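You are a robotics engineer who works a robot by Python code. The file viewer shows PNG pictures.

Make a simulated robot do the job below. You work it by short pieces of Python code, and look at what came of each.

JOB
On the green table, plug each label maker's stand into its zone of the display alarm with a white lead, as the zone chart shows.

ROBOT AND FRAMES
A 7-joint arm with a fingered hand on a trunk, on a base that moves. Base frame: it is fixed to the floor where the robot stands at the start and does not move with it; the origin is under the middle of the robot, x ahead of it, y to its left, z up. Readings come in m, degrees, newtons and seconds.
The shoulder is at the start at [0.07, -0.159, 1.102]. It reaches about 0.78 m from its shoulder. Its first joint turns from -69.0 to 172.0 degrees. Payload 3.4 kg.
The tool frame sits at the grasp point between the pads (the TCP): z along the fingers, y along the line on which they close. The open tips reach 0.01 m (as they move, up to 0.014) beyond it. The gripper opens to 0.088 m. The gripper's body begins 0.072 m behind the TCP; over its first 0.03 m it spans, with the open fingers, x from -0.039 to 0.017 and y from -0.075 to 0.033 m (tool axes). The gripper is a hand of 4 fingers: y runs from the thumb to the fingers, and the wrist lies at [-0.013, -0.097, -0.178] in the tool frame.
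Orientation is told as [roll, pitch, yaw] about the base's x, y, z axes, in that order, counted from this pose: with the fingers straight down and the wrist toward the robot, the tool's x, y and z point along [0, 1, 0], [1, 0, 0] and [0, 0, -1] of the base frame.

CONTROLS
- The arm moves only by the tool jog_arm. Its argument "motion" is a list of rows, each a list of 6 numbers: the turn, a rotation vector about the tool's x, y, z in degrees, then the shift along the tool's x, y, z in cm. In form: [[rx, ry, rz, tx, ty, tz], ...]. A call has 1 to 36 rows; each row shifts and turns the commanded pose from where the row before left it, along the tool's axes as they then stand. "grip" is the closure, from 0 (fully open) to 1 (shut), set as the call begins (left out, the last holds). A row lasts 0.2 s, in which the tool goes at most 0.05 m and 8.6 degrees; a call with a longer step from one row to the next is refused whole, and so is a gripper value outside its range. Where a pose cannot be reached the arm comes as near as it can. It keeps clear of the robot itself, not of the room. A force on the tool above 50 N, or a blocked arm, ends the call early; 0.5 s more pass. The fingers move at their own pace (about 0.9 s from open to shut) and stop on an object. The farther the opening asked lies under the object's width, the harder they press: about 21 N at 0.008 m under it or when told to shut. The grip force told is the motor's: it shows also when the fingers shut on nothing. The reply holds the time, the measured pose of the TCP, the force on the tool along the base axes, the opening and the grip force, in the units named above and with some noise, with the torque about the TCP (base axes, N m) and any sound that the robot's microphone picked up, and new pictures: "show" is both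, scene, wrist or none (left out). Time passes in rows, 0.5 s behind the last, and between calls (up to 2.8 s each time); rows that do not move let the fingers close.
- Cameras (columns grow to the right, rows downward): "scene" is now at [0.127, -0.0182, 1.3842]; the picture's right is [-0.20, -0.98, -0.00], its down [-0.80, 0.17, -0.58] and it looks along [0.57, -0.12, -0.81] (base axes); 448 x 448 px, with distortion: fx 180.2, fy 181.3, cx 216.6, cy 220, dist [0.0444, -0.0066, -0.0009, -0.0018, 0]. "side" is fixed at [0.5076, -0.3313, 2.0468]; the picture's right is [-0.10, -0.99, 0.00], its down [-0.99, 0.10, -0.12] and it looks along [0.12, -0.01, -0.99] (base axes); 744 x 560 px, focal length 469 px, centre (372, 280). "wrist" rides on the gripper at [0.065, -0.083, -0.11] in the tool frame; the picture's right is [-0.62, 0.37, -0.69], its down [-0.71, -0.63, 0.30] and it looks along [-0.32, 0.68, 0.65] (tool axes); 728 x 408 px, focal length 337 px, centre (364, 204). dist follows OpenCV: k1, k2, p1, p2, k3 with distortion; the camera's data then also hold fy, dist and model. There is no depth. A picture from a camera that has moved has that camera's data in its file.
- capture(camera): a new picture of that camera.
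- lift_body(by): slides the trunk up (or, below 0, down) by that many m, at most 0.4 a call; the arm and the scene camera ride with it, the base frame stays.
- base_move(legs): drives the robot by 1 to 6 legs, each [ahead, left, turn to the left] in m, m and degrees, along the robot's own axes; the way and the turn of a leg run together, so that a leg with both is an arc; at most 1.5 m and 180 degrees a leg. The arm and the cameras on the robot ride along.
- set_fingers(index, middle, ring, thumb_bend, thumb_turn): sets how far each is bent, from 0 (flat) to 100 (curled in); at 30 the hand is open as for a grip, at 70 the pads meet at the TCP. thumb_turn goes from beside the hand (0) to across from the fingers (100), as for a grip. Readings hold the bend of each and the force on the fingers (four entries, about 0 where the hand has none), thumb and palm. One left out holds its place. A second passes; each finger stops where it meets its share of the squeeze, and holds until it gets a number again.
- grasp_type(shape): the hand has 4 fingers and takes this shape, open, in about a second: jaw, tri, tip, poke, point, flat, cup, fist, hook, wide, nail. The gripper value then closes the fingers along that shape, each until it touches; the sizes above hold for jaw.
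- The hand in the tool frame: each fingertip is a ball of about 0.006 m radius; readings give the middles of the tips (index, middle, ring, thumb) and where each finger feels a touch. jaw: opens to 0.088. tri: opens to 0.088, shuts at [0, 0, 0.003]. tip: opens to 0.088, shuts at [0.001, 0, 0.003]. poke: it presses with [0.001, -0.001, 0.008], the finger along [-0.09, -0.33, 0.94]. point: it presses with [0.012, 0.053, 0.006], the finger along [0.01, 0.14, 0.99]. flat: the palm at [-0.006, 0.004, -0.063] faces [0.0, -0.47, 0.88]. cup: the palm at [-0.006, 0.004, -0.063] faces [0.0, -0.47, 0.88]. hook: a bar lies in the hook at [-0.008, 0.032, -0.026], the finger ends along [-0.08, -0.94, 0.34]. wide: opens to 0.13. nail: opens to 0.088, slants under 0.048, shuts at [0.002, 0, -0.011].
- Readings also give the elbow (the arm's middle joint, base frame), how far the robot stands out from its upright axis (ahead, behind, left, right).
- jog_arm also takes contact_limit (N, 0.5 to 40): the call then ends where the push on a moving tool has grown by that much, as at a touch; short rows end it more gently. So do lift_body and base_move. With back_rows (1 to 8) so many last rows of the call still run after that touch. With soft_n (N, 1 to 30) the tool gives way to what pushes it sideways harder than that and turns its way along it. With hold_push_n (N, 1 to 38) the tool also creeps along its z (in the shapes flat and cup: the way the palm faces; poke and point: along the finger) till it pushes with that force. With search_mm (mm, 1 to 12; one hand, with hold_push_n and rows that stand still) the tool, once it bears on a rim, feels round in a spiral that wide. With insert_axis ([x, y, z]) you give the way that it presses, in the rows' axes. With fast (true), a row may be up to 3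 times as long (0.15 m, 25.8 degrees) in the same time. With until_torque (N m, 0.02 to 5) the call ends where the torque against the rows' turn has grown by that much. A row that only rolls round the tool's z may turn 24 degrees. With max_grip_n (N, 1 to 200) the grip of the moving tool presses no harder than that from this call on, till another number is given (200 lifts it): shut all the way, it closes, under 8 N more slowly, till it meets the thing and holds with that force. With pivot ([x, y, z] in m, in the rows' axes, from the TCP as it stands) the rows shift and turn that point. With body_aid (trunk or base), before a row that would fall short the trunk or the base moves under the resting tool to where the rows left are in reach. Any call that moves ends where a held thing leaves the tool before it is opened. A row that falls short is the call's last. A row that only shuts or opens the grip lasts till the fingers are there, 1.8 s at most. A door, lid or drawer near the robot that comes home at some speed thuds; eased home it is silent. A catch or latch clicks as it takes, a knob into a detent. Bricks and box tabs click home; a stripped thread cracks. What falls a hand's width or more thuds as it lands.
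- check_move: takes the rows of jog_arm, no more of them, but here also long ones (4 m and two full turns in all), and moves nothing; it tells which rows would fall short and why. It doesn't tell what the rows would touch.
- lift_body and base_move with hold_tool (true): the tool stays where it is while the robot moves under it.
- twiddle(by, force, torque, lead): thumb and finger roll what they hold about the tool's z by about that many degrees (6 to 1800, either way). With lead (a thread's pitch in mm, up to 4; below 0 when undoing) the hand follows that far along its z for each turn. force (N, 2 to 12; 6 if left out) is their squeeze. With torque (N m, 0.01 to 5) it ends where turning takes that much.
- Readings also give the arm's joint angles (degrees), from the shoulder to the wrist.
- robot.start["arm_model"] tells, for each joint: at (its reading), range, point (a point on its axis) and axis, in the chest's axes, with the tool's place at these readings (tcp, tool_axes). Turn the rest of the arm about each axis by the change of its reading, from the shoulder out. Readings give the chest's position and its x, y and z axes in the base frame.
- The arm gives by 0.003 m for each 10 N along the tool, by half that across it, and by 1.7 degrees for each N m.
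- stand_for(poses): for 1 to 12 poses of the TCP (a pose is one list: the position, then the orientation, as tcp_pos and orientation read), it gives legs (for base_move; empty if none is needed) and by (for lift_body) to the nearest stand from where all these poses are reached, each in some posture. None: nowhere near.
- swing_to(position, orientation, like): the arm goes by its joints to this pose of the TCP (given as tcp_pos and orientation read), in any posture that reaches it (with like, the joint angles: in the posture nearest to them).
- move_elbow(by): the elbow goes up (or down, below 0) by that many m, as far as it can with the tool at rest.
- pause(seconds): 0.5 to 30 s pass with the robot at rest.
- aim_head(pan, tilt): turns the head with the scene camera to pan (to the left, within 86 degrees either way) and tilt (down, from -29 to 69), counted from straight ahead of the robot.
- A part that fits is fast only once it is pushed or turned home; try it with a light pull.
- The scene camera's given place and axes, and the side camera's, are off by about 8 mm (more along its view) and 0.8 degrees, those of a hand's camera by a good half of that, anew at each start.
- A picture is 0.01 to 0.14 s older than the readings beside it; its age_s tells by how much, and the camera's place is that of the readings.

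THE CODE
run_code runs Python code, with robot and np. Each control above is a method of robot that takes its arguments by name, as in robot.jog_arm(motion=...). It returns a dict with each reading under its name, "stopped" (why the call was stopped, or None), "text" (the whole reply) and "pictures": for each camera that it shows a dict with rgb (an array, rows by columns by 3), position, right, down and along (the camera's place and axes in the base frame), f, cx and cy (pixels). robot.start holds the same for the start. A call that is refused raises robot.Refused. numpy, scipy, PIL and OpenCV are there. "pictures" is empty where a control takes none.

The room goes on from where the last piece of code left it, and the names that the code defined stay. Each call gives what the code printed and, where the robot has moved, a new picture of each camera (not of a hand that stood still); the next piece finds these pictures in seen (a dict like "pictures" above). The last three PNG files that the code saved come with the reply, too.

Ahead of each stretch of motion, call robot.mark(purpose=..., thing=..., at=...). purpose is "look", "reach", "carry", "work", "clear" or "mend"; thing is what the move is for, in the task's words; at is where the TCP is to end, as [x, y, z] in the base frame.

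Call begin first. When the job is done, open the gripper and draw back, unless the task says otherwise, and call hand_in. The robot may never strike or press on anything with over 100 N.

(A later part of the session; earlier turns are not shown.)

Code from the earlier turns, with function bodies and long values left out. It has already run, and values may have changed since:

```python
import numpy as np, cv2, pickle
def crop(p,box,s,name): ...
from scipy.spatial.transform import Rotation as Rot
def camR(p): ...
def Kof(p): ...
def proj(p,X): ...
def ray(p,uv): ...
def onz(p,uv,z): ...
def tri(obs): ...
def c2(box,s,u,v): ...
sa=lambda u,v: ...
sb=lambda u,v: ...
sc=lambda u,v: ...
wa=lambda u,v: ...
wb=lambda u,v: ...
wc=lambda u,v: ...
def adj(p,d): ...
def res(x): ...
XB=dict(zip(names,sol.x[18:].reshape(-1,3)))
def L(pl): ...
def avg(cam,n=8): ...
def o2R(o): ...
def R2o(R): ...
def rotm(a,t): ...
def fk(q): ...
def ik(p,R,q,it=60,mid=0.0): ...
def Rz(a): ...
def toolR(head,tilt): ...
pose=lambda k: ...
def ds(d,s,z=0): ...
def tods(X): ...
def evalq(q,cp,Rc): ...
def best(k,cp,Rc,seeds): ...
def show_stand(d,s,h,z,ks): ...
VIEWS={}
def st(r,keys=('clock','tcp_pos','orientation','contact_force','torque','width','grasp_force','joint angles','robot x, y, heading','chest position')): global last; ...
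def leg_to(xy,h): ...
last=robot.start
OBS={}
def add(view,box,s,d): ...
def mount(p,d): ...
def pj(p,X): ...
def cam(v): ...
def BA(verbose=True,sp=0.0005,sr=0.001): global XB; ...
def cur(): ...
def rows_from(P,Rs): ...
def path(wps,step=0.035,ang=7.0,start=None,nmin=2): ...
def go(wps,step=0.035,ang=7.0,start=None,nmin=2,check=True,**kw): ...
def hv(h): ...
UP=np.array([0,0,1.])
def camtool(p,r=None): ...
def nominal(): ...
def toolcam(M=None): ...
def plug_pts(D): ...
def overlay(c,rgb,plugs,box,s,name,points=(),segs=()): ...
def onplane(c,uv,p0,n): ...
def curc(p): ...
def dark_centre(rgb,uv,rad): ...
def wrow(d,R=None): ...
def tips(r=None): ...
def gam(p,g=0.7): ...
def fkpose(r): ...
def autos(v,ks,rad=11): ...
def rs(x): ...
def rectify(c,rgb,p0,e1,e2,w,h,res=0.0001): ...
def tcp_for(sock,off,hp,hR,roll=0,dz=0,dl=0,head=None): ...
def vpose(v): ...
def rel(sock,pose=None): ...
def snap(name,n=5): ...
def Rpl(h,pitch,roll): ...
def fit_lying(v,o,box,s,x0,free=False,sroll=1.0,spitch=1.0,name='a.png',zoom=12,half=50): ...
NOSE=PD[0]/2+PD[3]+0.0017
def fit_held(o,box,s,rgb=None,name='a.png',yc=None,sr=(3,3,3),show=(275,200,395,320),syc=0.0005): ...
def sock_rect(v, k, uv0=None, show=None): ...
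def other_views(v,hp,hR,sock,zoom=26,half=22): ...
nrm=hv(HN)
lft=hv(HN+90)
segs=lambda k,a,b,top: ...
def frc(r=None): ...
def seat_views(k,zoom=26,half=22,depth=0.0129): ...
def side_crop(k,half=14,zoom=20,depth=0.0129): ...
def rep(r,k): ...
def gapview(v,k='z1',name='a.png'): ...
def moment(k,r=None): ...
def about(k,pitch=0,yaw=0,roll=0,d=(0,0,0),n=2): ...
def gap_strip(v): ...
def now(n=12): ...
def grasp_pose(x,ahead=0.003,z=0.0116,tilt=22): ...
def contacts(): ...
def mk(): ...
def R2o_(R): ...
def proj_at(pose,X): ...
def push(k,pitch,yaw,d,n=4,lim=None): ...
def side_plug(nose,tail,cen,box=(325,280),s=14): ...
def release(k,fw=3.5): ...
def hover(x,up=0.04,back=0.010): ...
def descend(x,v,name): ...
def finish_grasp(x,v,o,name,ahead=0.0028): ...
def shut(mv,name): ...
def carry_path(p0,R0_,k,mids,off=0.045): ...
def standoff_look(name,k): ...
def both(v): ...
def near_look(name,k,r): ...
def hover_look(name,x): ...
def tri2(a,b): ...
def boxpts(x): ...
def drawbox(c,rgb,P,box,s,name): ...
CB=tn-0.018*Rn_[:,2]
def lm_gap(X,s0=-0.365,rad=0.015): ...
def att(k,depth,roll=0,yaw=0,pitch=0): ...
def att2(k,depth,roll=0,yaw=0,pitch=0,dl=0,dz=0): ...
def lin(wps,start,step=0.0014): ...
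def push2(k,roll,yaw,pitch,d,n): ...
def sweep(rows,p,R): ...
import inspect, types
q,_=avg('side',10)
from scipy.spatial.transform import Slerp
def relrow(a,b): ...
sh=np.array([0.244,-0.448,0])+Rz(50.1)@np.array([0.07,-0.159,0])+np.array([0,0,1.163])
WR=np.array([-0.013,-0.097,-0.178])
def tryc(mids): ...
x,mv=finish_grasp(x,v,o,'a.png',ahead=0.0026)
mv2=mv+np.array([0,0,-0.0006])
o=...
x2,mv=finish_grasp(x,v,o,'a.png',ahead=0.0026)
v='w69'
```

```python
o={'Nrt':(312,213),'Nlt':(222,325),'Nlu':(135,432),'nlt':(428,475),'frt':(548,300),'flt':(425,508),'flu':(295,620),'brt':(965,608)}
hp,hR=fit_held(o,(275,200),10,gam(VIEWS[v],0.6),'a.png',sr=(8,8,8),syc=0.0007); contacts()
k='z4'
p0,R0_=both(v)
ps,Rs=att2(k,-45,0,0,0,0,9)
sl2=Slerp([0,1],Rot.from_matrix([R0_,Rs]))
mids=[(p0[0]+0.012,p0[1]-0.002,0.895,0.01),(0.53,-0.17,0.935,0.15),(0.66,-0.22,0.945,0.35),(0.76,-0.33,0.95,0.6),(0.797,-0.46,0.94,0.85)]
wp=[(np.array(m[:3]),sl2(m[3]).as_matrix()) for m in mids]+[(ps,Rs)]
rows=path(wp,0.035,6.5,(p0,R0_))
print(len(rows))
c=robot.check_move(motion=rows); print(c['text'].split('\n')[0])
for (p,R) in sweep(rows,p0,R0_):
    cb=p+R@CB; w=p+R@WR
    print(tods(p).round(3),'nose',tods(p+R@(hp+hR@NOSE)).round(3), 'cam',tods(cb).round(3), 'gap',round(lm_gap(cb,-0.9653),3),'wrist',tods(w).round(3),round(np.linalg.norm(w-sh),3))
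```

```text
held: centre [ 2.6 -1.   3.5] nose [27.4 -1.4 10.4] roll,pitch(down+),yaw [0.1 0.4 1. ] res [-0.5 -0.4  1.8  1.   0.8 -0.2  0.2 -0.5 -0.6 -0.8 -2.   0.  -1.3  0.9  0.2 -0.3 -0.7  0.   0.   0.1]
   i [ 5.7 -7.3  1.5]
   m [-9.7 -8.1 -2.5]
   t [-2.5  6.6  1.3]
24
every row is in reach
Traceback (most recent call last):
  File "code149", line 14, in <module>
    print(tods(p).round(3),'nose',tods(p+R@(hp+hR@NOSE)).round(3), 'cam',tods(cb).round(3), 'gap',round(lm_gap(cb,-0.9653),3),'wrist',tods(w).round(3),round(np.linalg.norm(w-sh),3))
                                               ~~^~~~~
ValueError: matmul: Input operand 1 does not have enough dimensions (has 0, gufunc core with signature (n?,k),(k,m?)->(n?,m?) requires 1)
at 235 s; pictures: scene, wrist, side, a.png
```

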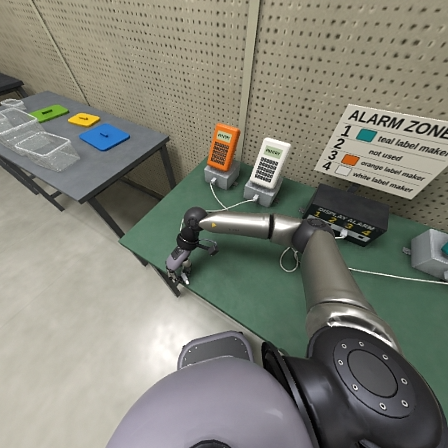

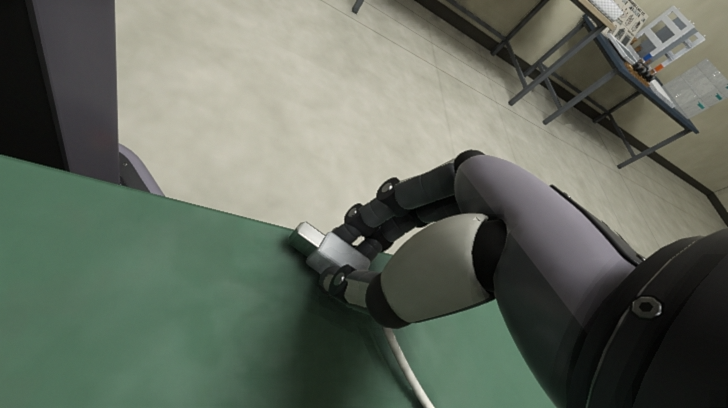

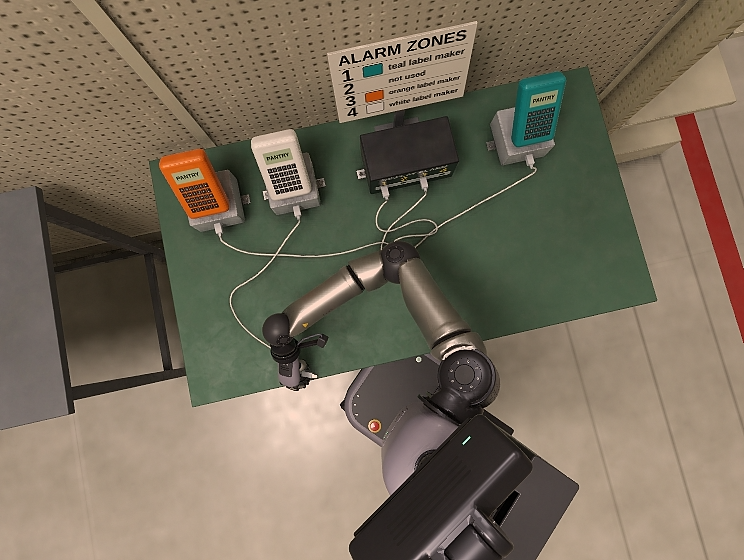

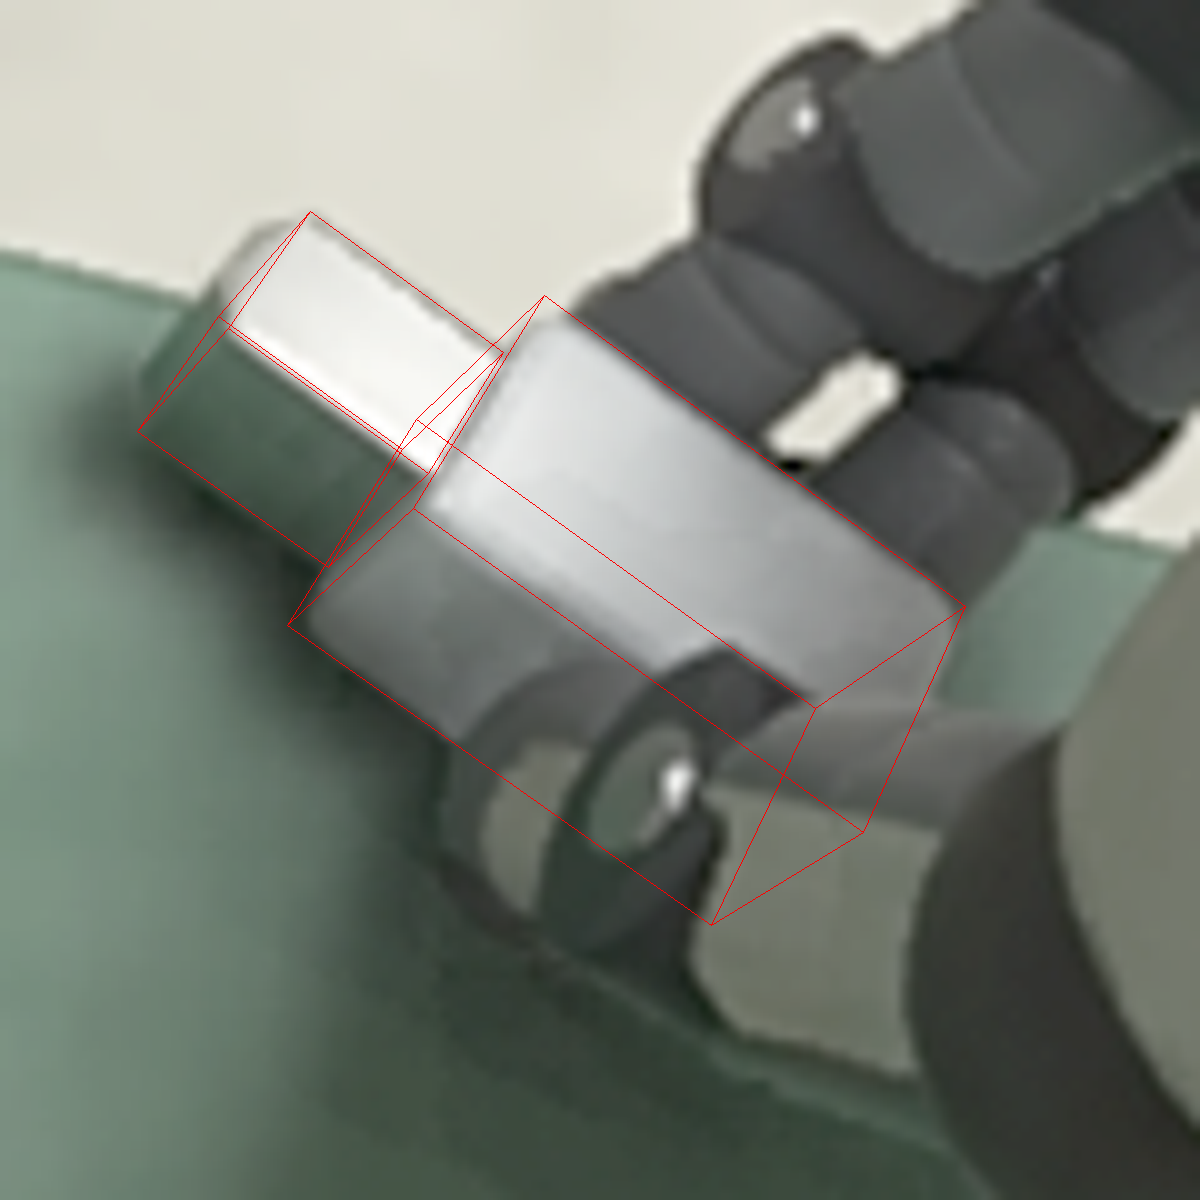

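```python
for (p,R) in sweep(rows,p0,R0_):
    cb=p+R@CB; w=p+R@WR
    print(tods(p).round(3),'nose',tods(p+R@(hp+hR[:,0]*NOSE)).round(3), 'cam',tods(cb).round(3), 'gap',round(lm_gap(cb,-0.9653),3),'wrist',tods(w).round(3),round(np.linalg.norm(w-sh),3))
pe,Re=att2('z4',14,0,0,3)
print('cam gap at push',lm_gap(pe+Re@CB,-0.9653))
print({kk:tods(XB[kk]).round(4) for kk in XB if kk.startswith('z') or kk.startswith('sock')})
```

```text
[ 0.018 -0.3    0.877] nose [ 0.007 -0.327  0.874] cam [ 0.087 -0.375  1.014] gap 0.63 wrist [ 0.13  -0.289  1.046] 0.404
[ 0.029 -0.304  0.898] nose [ 0.018 -0.331  0.895] cam [ 0.097 -0.379  1.036] gap 0.624 wrist [ 0.137 -0.293  1.07 ] 0.398
[ 0.054 -0.31   0.916] nose [ 0.045 -0.337  0.911] cam [ 0.117 -0.386  1.054] gap 0.61 wrist [ 0.149 -0.299  1.095] 0.393
[ 0.086 -0.318  0.929] nose [ 0.08  -0.345  0.922] cam [ 0.145 -0.396  1.068] gap 0.591 wrist [ 0.168 -0.309  1.115] 0.392
[ 0.117 -0.327  0.936] nose [ 0.114 -0.354  0.927] cam [ 0.172 -0.407  1.075] gap 0.57 wrist [ 0.185 -0.321  1.127] 0.39
[ 0.147 -0.338  0.939] nose [ 0.147 -0.366  0.929] cam [ 0.198 -0.422  1.079] gap 0.547 wrist [ 0.201 -0.338  1.135] 0.387
[ 0.178 -0.353  0.941] nose [ 0.18 -0.38  0.93] cam [ 0.225 -0.439  1.081] gap 0.521 wrist [ 0.218 -0.358  1.141] 0.382
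[ 0.207 -0.37   0.943] nose [ 0.212 -0.396  0.931] cam [ 0.251 -0.459  1.082] gap 0.494 wrist [ 0.234 -0.381  1.144] 0.377
[ 0.232 -0.388  0.945] nose [ 0.239 -0.413  0.932] cam [ 0.272 -0.48   1.082] gap 0.467 wrist [ 0.246 -0.407  1.147] 0.37
[ 0.253 -0.406  0.946] nose [ 0.263 -0.43   0.933] cam [ 0.29  -0.502  1.082] gap 0.441 wrist [ 0.254 -0.434  1.147] 0.361
[ 0.273 -0.427  0.947] nose [ 0.285 -0.45   0.934] cam [ 0.307 -0.527  1.082] gap 0.412 wrist [ 0.262 -0.464  1.147] 0.351
[ 0.29  -0.45   0.949] nose [ 0.305 -0.471  0.935] cam [ 0.323 -0.553  1.081] gap 0.382 wrist [ 0.268 -0.497  1.145] 0.342
[ 0.305 -0.475  0.949] nose [ 0.323 -0.494  0.936] cam [ 0.336 -0.581  1.079] gap 0.352 wrist [ 0.273 -0.532  1.142] 0.335
[ 0.317 -0.499  0.95 ] nose [ 0.337 -0.516  0.937] cam [ 0.346 -0.609  1.077] gap 0.323 wrist [ 0.276 -0.567  1.137] 0.329
[ 0.325 -0.522  0.95 ] nose [ 0.346 -0.537  0.938] cam [ 0.353 -0.636  1.074] gap 0.295 wrist [ 0.276 -0.602  1.13 ] 0.324
[ 0.33  -0.545  0.949] nose [ 0.354 -0.559  0.938] cam [ 0.358 -0.663  1.07 ] gap 0.269 wrist [ 0.275 -0.637  1.122] 0.323
[ 0.334 -0.569  0.948] nose [ 0.359 -0.58   0.938] cam [ 0.362 -0.69   1.065] gap 0.242 wrist [ 0.274 -0.672  1.112] 0.325
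[ 0.337 -0.594  0.946] nose [ 0.364 -0.603  0.937] cam [ 0.365 -0.718  1.059] gap 0.215 wrist [ 0.273 -0.709  1.101] 0.333
[ 0.34  -0.62   0.943] nose [ 0.367 -0.626  0.936] cam [ 0.369 -0.746  1.053] gap 0.187 wrist [ 0.274 -0.746  1.088] 0.346
[ 0.343 -0.646  0.94 ] nose [ 0.371 -0.651  0.934] cam [ 0.373 -0.776  1.046] gap 0.158 wrist [ 0.277 -0.783  1.074] 0.365
[ 0.346 -0.675  0.933] nose [ 0.375 -0.677  0.929] cam [ 0.379 -0.807  1.036] gap 0.128 wrist [ 0.281 -0.822  1.056] 0.391
[ 0.349 -0.706  0.921] nose [ 0.378 -0.705  0.919] cam [ 0.384 -0.84   1.02 ] gap 0.095 wrist [ 0.286 -0.863  1.033] 0.422
[ 0.351 -0.731  0.91 ] nose [ 0.381 -0.729  0.91 ] cam [ 0.388 -0.867  1.006] gap 0.069 wrist [ 0.291 -0.896  1.013] 0.451
[ 0.352 -0.744  0.904] nose [ 0.381 -0.741  0.905] cam [ 0.39  -0.88   0.999] gap 0.057 wrist [ 0.294 -0.912  1.002] 0.467
cam gap at push 0.019477320579358817
{'sockO': array([ 0.4259, -0.1648,  0.895 ]), 'sockW': array([ 0.4266, -0.365 ,  0.8954]), 'z1': array([ 0.4266, -0.5907,  0.8956]), 'z2': array([ 0.4266, -0.6409,  0.8956]), 'z3': array([ 0.4266, -0.6911,  0.8957]), 'z4': array([ 0.4265, -0.7413,  0.8957]), 'sockT': array([ 0.4269, -0.9652,  0.8953])}
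at 235 s; pictures: none, as the robot has not moved
```

```python
robot.mark(purpose='carry',thing="white lead's plug to zone 4 of the display alarm",at=[round(float(q_),4) for q_ in att2(k,-5)[0]])
r=st(robot.jog_arm(motion=rows))
tips()
standoff_look('w70',k)
```

```text
stopped: None | clock=241.3 tcp_pos=[0.8183, -0.5577, 0.9011] orientation=[-88.1, 89.2, 173.2] contact_force=[0.5, -0.1, -0.7] torque=[0.02, -0.02, -0.01] width=0.008 grasp_force=21.5 joint angles=[108.1, 126.3, 56.5, 82.8, 138.8, 63.3, -94.3] robot x, y, heading=[0.244, -0.4478, 50.1] chest position=[0.2436, -0.4515, 1.1621]
   extra {'touch': [[0.0079, 0.0072, 0.003], [-0.0075, 0.007, 0.0025], None, [0.0, -0.0067, 0.0018]], "joints allow a turn about the tool's z of": [50.0, -60.0]}
   tips [[0.0075, 0.0108, 0.0028], [-0.007, 0.0102, 0.0033], [-0.0213, -0.0037, -0.0545], [-0.0003, -0.0108, 0.0028]] ff [10.8, 10.1, 0.1, 0.1, 20.7, 0.0] bend [66.0, 66.0, 100.0, 65.0, 100.0]
[223 163]
at 241 s; pictures: scene, wrist, side, a.png, b.png
```

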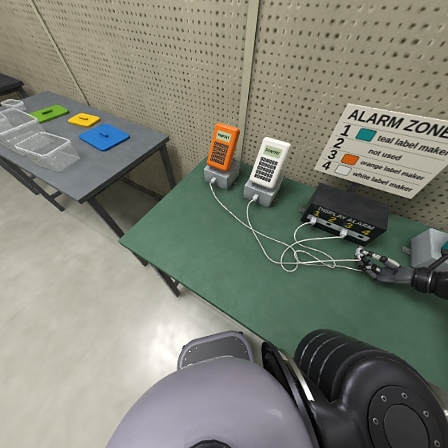

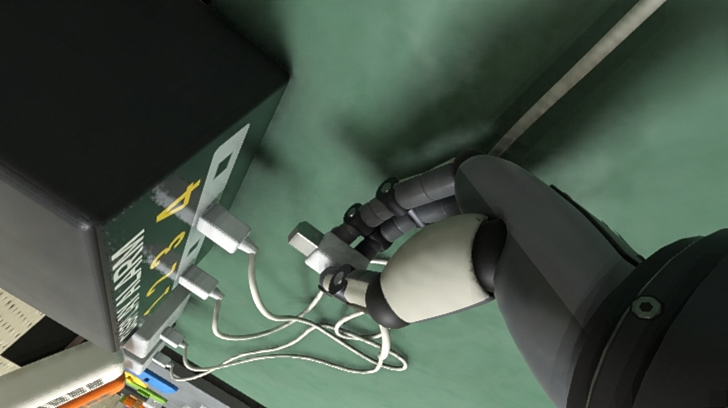

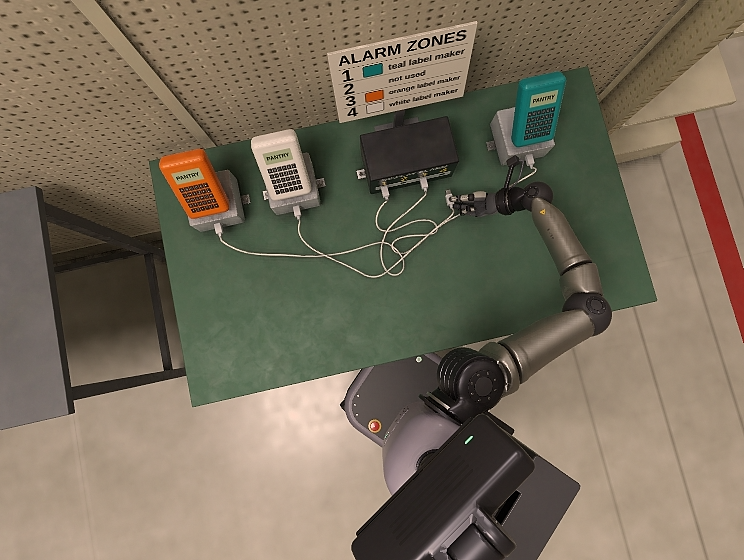

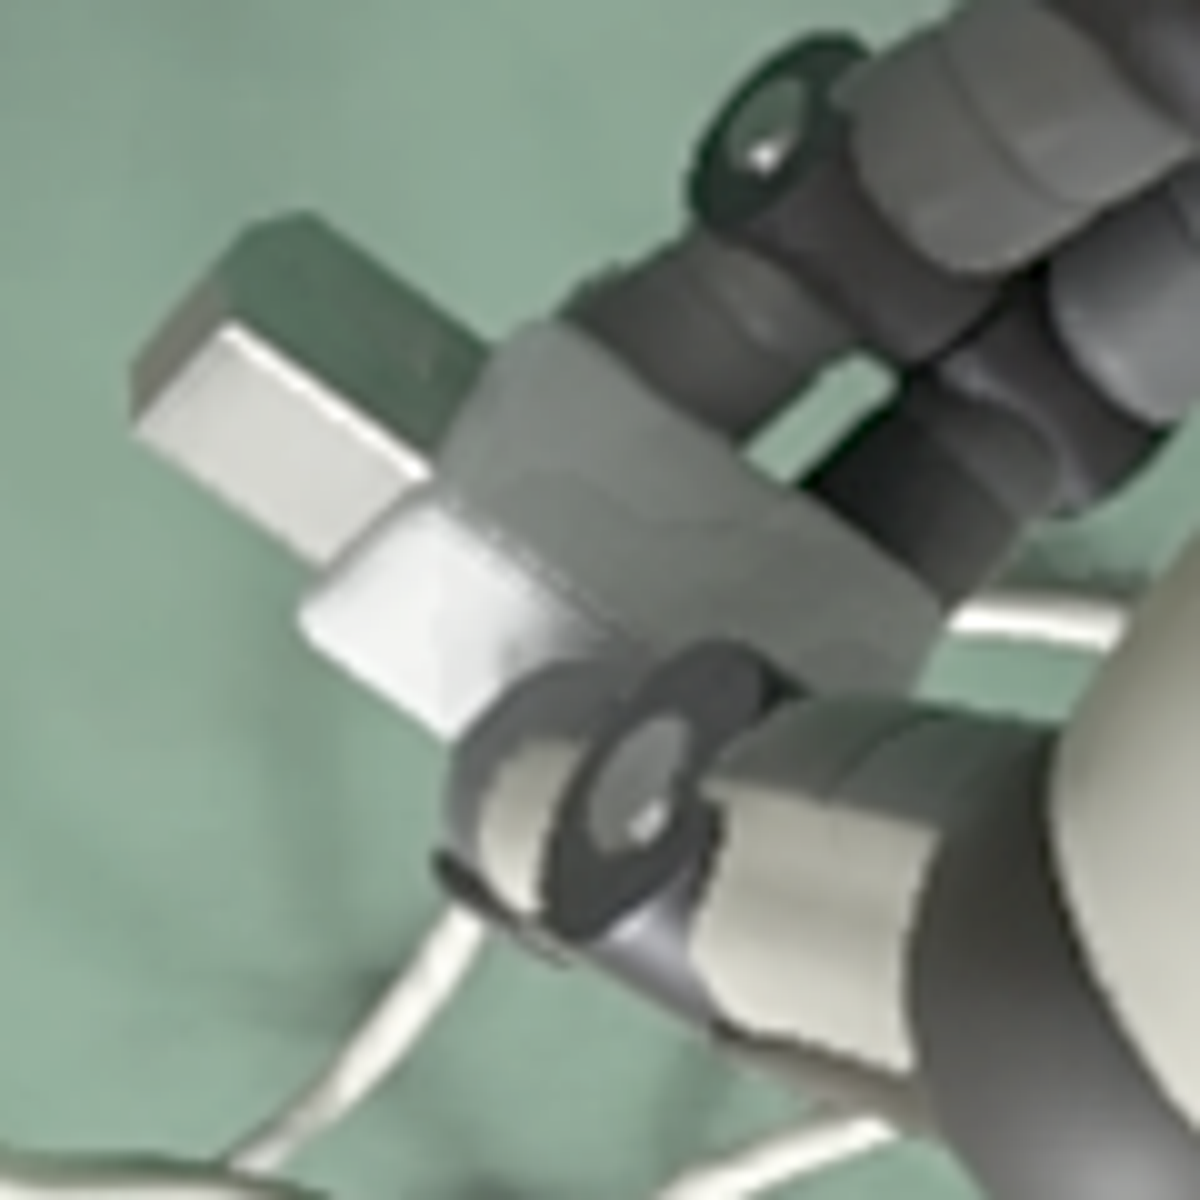

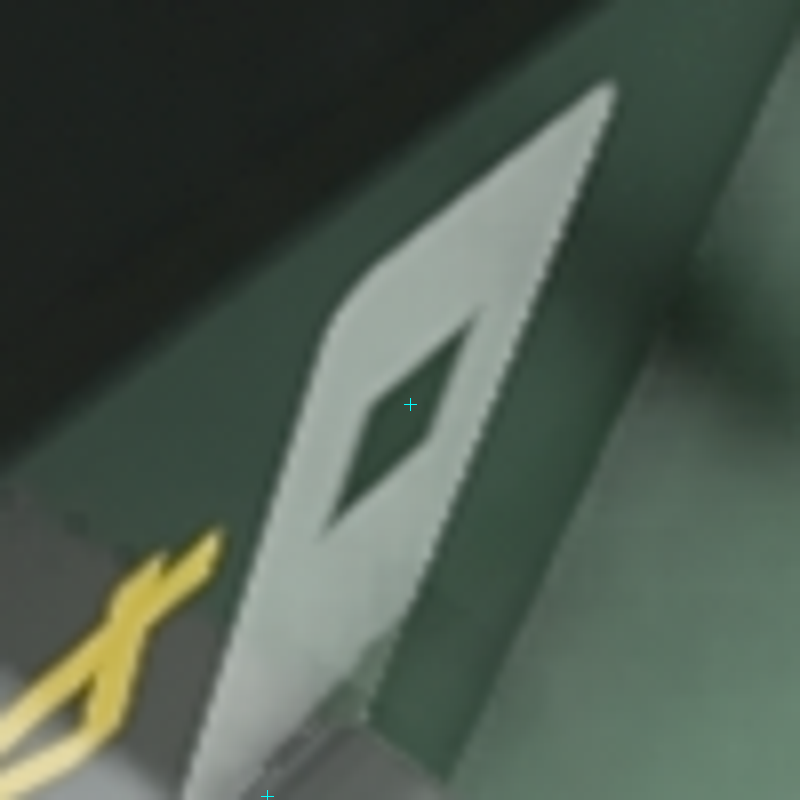

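```python
v='w70'
OBS[k][v]=sock_rect(v,k); BA(verbose=[k],sp=0.001,sr=0.001)
o={'Nrt':(310,210),'Nlt':(225,322),'Nlu':(132,430),'nlt':(430,474),'frt':(542,300),'flt':(425,505),'flu':(290,620),'brt':(958,603)}
hp,hR=fit_held(o,(275,200),10,gam(VIEWS[v],0.6),'a.png',sr=(8,8,8),syc=0.0007); contacts()
print(vpose(v)[0],cur()[0], tods(XB[k]))
print(rel(XB[k],*vpose(v)) if False else '')
w2=[att2(k,-19,-1,dz=1.5),att2(k,-5,-1)]
rows=path(w2,0.012,2.5,both(v))
pe,Re=att2(k,14,0,0,3)
ch=[both(v)]+w2+[att2(k,0),att2(k,12),att2(k,16,0,0,3)]
c=robot.check_move(motion=[relrow(ch[i],ch[i+1]) for i in range(len(ch)-1)]); print(c['text'].split('\n')[0])
print(last['elbow'], lm_gap(pe+Re@CB,-0.9653))
```

```text
w70 z4 size 13.0 9.3 shift px [-1.3  2.5]
rms 0.5197758981827012 
mount {'s': array([ 0.0013, -0.0011,  0.0059, -0.002 , -0.0029, -0.0012]), 'c': array([ 0.0032,  0.0012,  0.0083,  0.0038, -0.0052,  0.0024]), 'w': array([ 0.0026, -0.0007, -0.0109, -0.0059,  0.0034, -0.0066])} 
sd w [0.0005 0.0005 0.0007 0.0015 0.0011 0.0013]
z4 [ 0.8916 -0.545   0.896 ] [0.6 0.7 0.7] {'s0': 1.5, 'c0': 0.0, 'w1': 0.1, 'c1': 0.1, 'w6': 0.1, 'w39': 0.0, 'w70': 0.0}
Atl [ 0.872  -0.3627  0.9589] [1.4 1.1 0.9] {'s0': 1.8, 'c0': 1.7, 'w0': 0.3, 'w1': 0.7, 'c1': 0.6, 'w3': 0.6}
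held: centre [ 2.5 -0.6  4.1] nose [27.4 -1.3 10.5] roll,pitch(down+),yaw [ 1.2 -0.6  1.6] res [-0.2  0.   1.4  1.3  0.5 -0.1 -0.2 -1.  -0.1 -1.  -1.5  0.  -1.2  0.5  0.1 -0.1 -0.8  0.1 -0.1  0.2]
   i [ 4.7 -7.9  2.6]
   m [-10.3  -7.3  -0.8]
   t [-2.8  6.2  1.5]
[ 0.8193 -0.5586  0.9019] [ 0.8183 -0.5577  0.9011] [ 0.4264 -0.7412  0.896 ]

every row is in reach
[0.5055, -0.7563, 1.1049] 0.021130615026979598
at 241 s; pictures: scene, wrist, side, a.png
```

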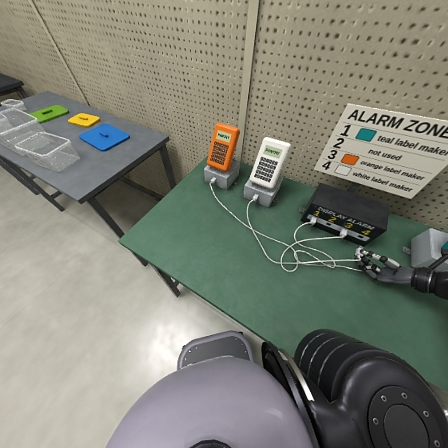

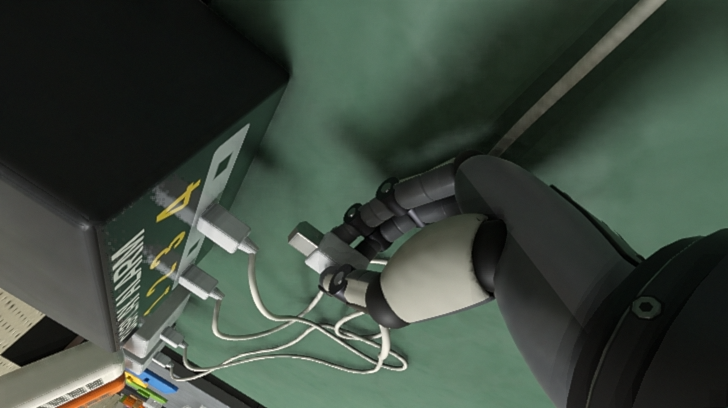

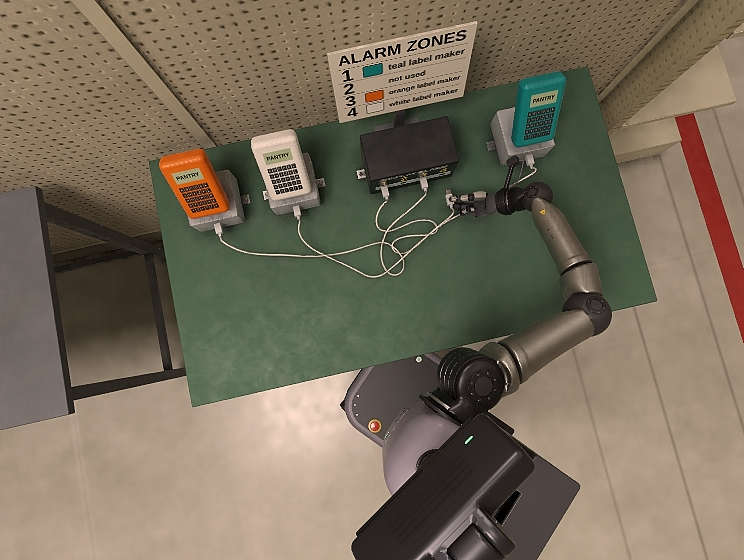

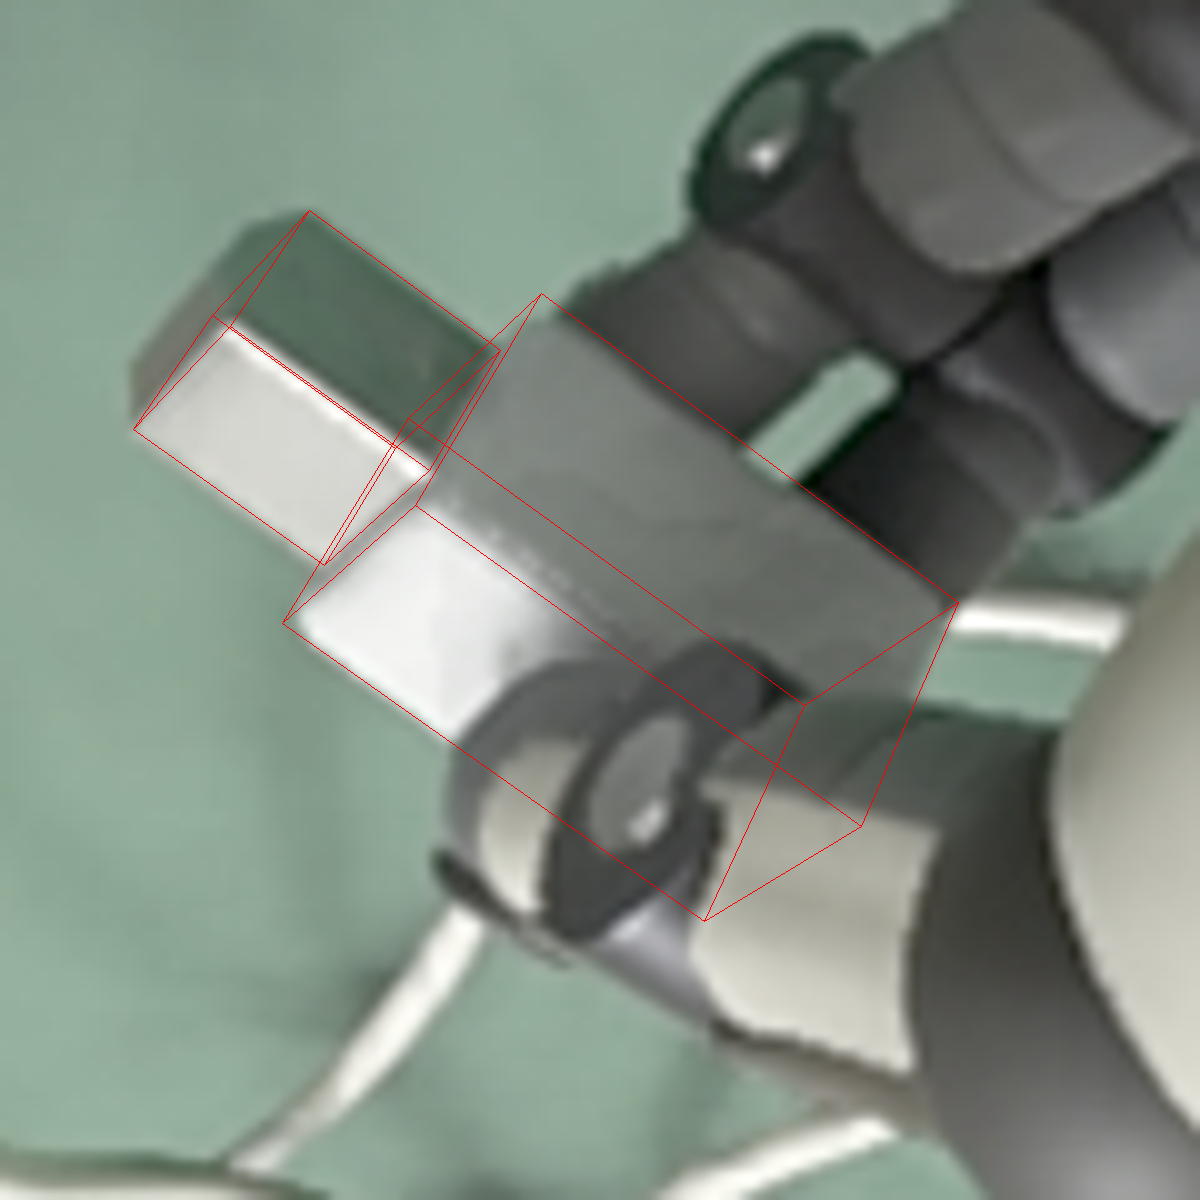

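```python
r=go([att2(k,-19,-1,dz=1.5),att2(k,-5,-1)],step=0.012,ang=2.5,start=both(v),show='wrist')
near_look('w71',k,r)
```

```text
stopped: None | clock=243.0 tcp_pos=[0.8567, -0.552, 0.8964] orientation=[-22.3, 87.0, -119.7] contact_force=[-0.5, 0.1, 0.5] torque=[0.03, 0.02, -0.01] width=0.008 grasp_force=20.6 joint angles=[112.8, 117.1, 51.5, 72.2, 139.7, 65.5, -95.0] robot x, y, heading=[0.244, -0.4479, 50.1] chest position=[0.2438, -0.4514, 1.1621]
   extra {'touch': [[0.0069, 0.0074, 0.003], [-0.007, 0.0066, 0.0029], None, [-0.0004, -0.0067, 0.0026]], "joints allow a turn about the tool's z of": [30.0, -70.0]}
   rows 6 err mm [-1.4  0.5  0.8] deg [-0.26  0.2   0.06]
   tips [[0.0075, 0.0108, 0.0028], [-0.007, 0.0102, 0.0033], [-0.0213, -0.0037, -0.0545], [-0.0003, -0.0108, 0.0028]] ff [10.8, 10.1, 0.0, 0.0, 20.8, 0.1] bend [66.0, 66.0, 100.0, 65.0, 100.0]
[-6.3  0.7  0.7] [-6.6  0.5  1. ] F [-0.5  0.2  0.5]
[-6.6  0.5  1. ]
at 243 s; pictures: scene, wrist, side, a.png, b.png, c.png
```

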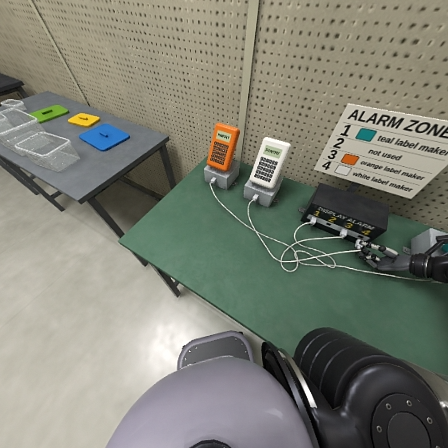

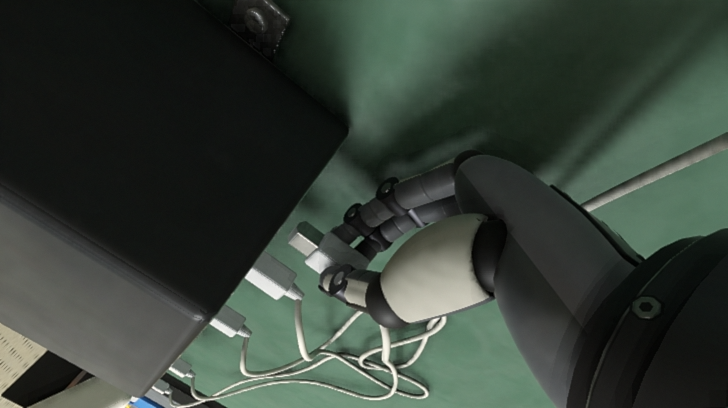

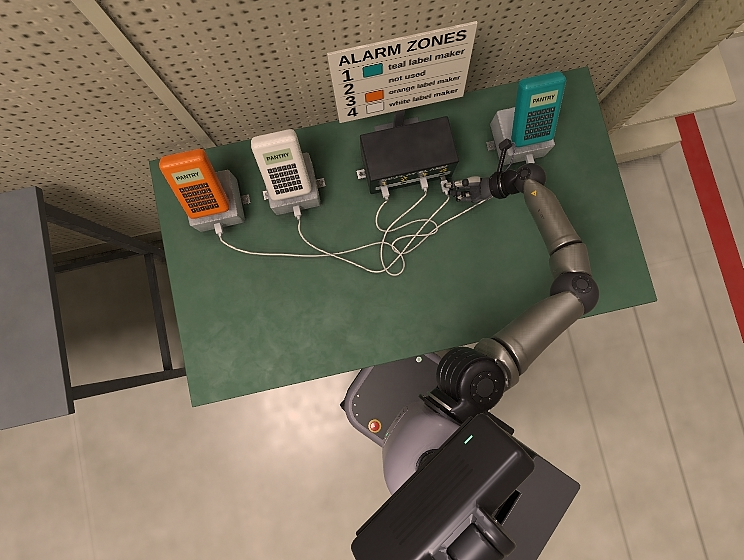

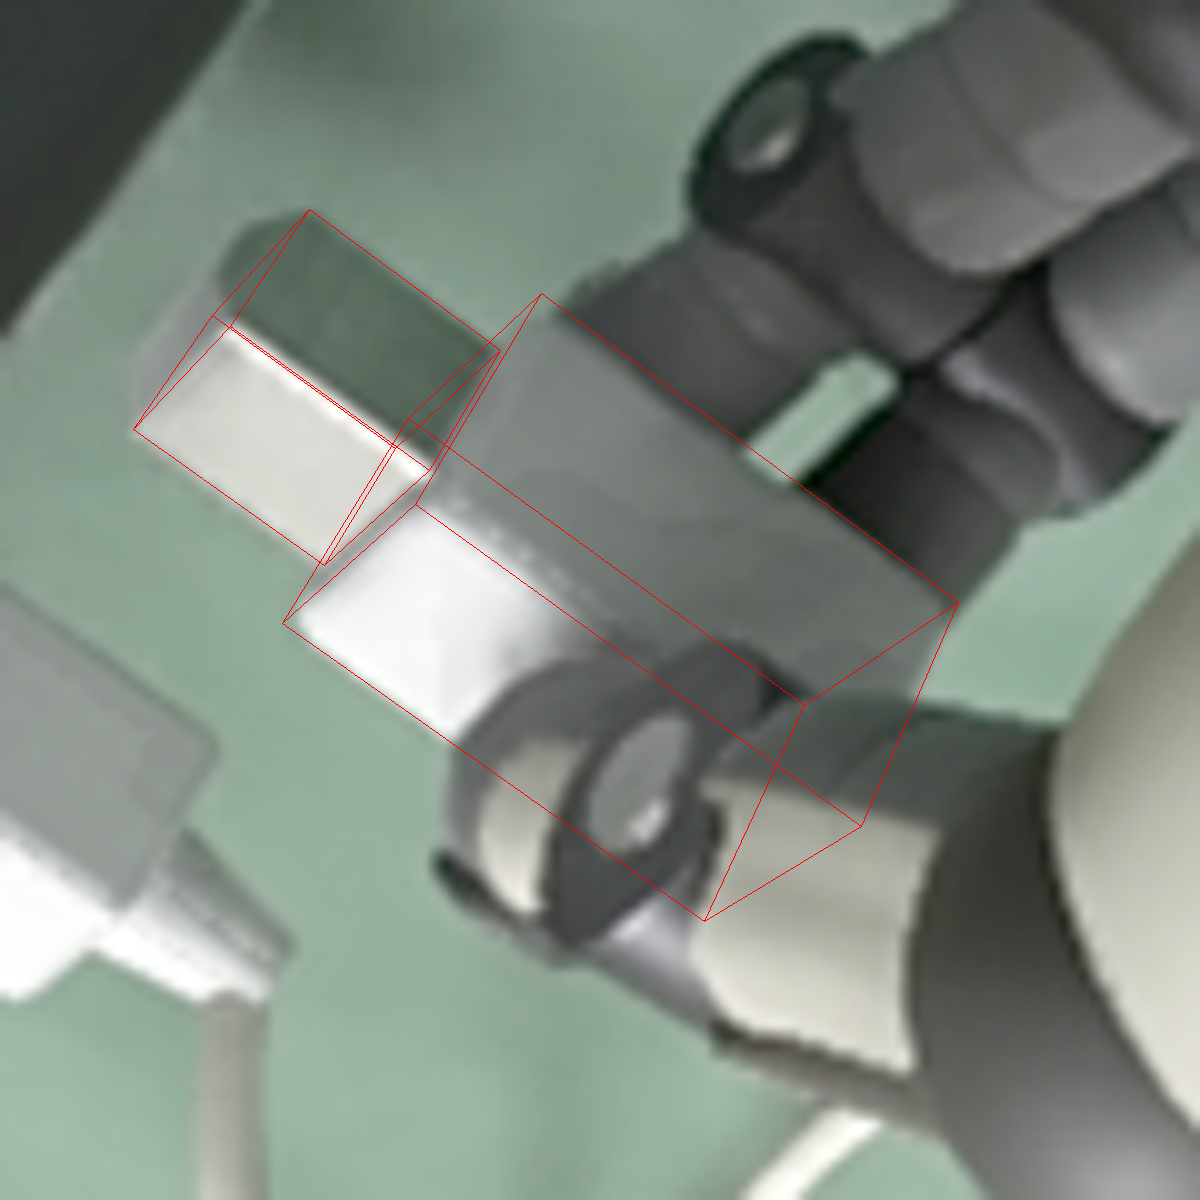

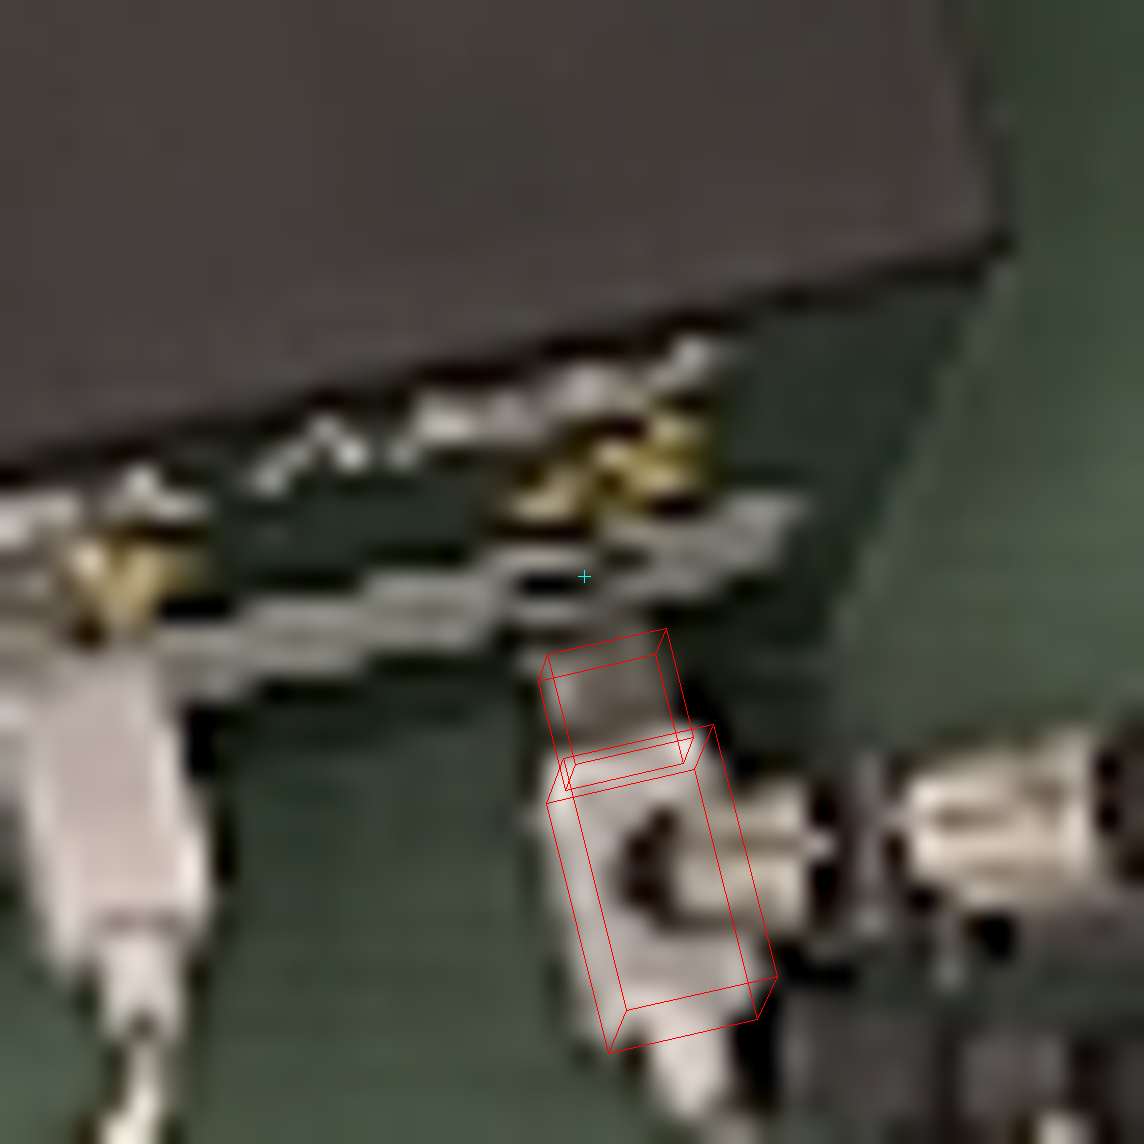

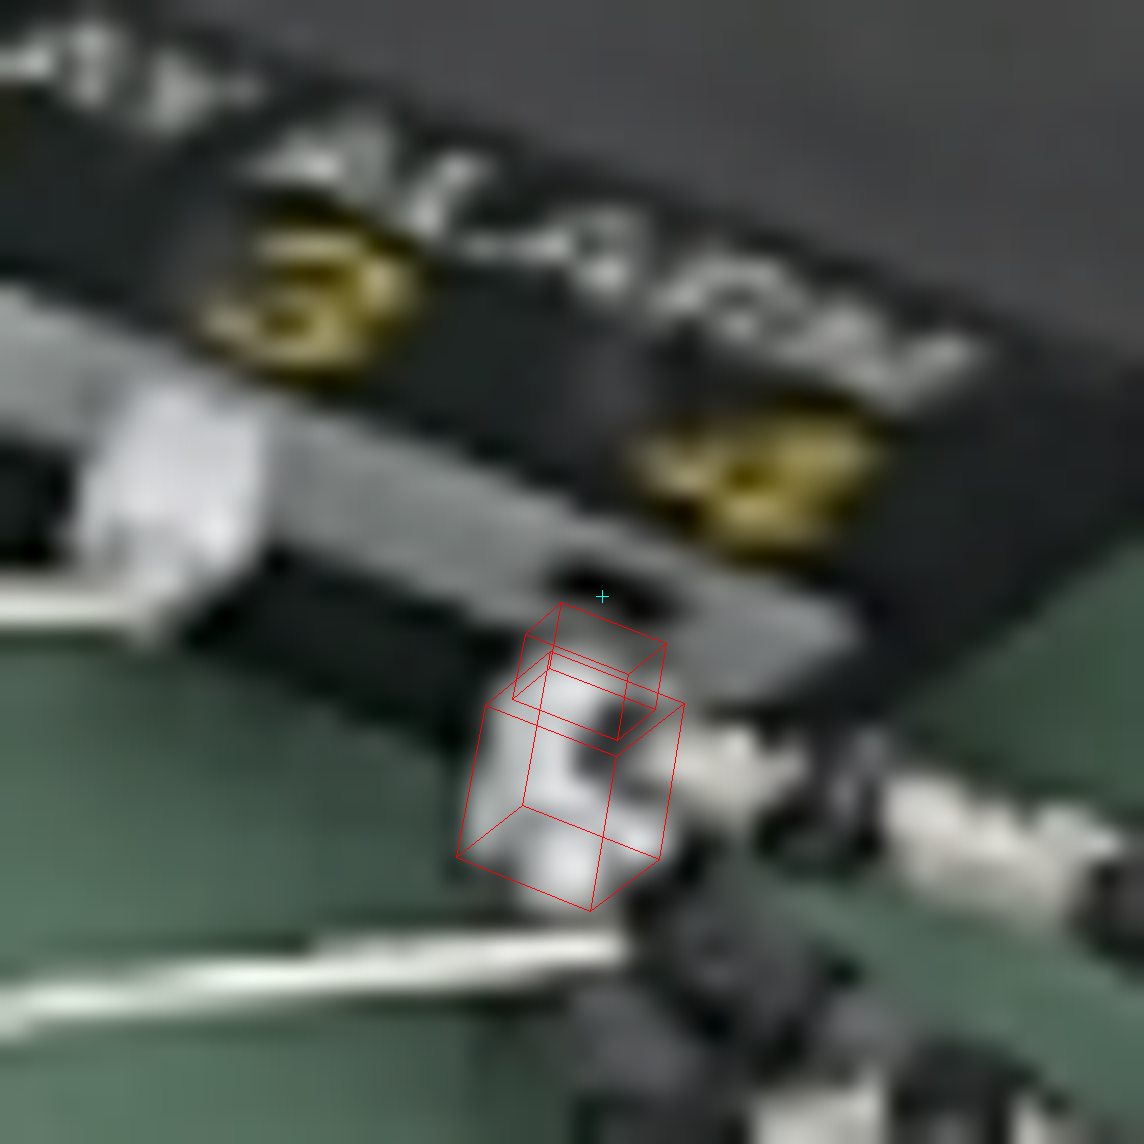

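```python
robot.mark(purpose='work',thing="white lead's plug into zone 4 of the display alarm",at=[round(float(q_),4) for q_ in att2(k,12)[0]])
rows=[wrow(-0.0005*lft-0.0008*UP+0.0015*nrm)]+[wrow(0.0014*nrm)]*10
r=st(robot.jog_arm(motion=rows,contact_limit=7,show='wrist'))
rep(k,r) if False else None
tips()
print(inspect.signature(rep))
print('M',moment(k))
```

```text
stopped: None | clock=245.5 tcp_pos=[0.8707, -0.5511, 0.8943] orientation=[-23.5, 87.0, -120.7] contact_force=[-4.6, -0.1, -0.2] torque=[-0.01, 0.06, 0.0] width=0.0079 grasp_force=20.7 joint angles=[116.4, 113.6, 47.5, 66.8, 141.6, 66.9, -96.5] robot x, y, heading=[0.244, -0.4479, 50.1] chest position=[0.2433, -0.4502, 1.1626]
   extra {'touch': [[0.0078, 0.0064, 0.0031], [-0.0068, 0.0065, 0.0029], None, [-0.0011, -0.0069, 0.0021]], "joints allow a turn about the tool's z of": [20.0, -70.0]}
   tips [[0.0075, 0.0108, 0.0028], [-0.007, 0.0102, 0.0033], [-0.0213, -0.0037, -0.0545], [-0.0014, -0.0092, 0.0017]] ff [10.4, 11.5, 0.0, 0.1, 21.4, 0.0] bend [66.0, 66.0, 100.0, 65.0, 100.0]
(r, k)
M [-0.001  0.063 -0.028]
at 246 s; pictures: scene, wrist, side
```

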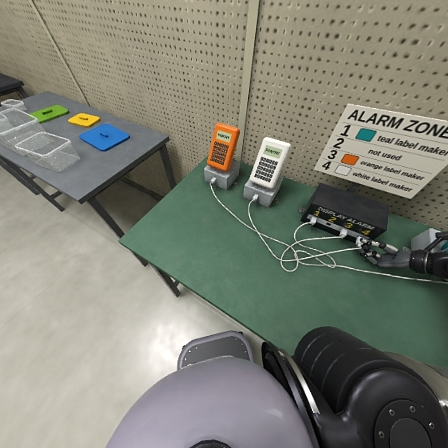

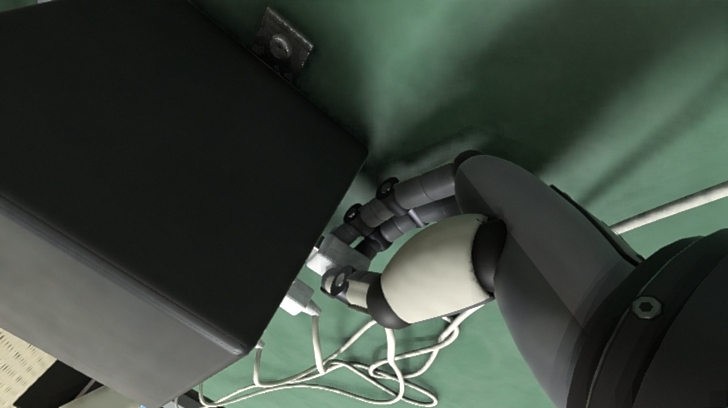

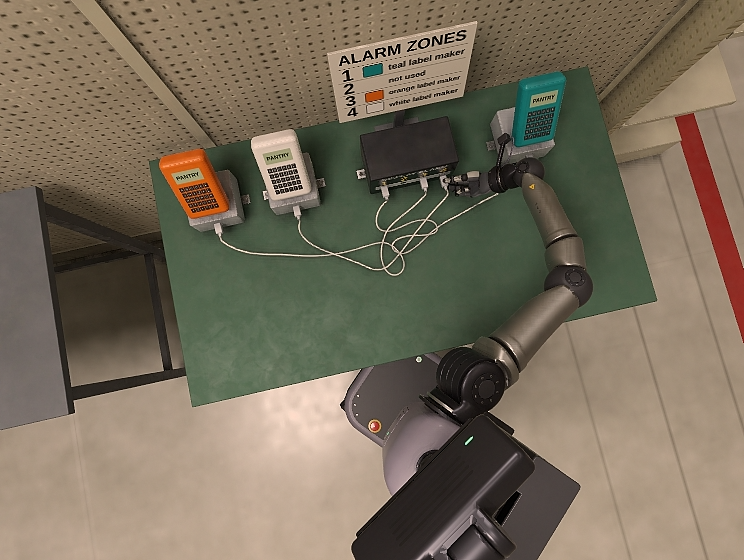

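```python
rep(r,k)
q2,_=avg('side',8)
from PIL import Image
a=Image.fromarray(q['rgb']).crop((470,55,590,215)).resize((720,960),Image.BICUBIC)
b=Image.fromarray(q2['rgb']).crop((470,55,590,215)).resize((720,960),Image.BICUBIC)
im=Image.new('RGB',(1440,960)); im.paste(a,(0,0)); im.paste(b,(720,0)); im.save('a.png')
p,R=cur(); print(lm_gap(p+R@CB,-0.9653), tods(p+R@CB), tods(p+R@WR))
```

```text
tips [[0.0075, 0.0108, 0.0028], [-0.007, 0.0102, 0.0033], [-0.0213, -0.0037, -0.0545], [-0.0014, -0.0092, 0.0017]] ff [10.4, 11.5, 0.0, 0.1, 21.4, 0.0] bend [66.0, 66.0, 100.0, 65.0, 100.0]
[ 7.7 -0.  -1.5] [ 8.5  0.5 -1.4] F [-4.6  0.5 -0.2]
0.02568645183015151 [ 0.4472 -0.8764  0.9939] [ 0.352  -0.9099  1.    ]
at 246 s; pictures: a.png
```

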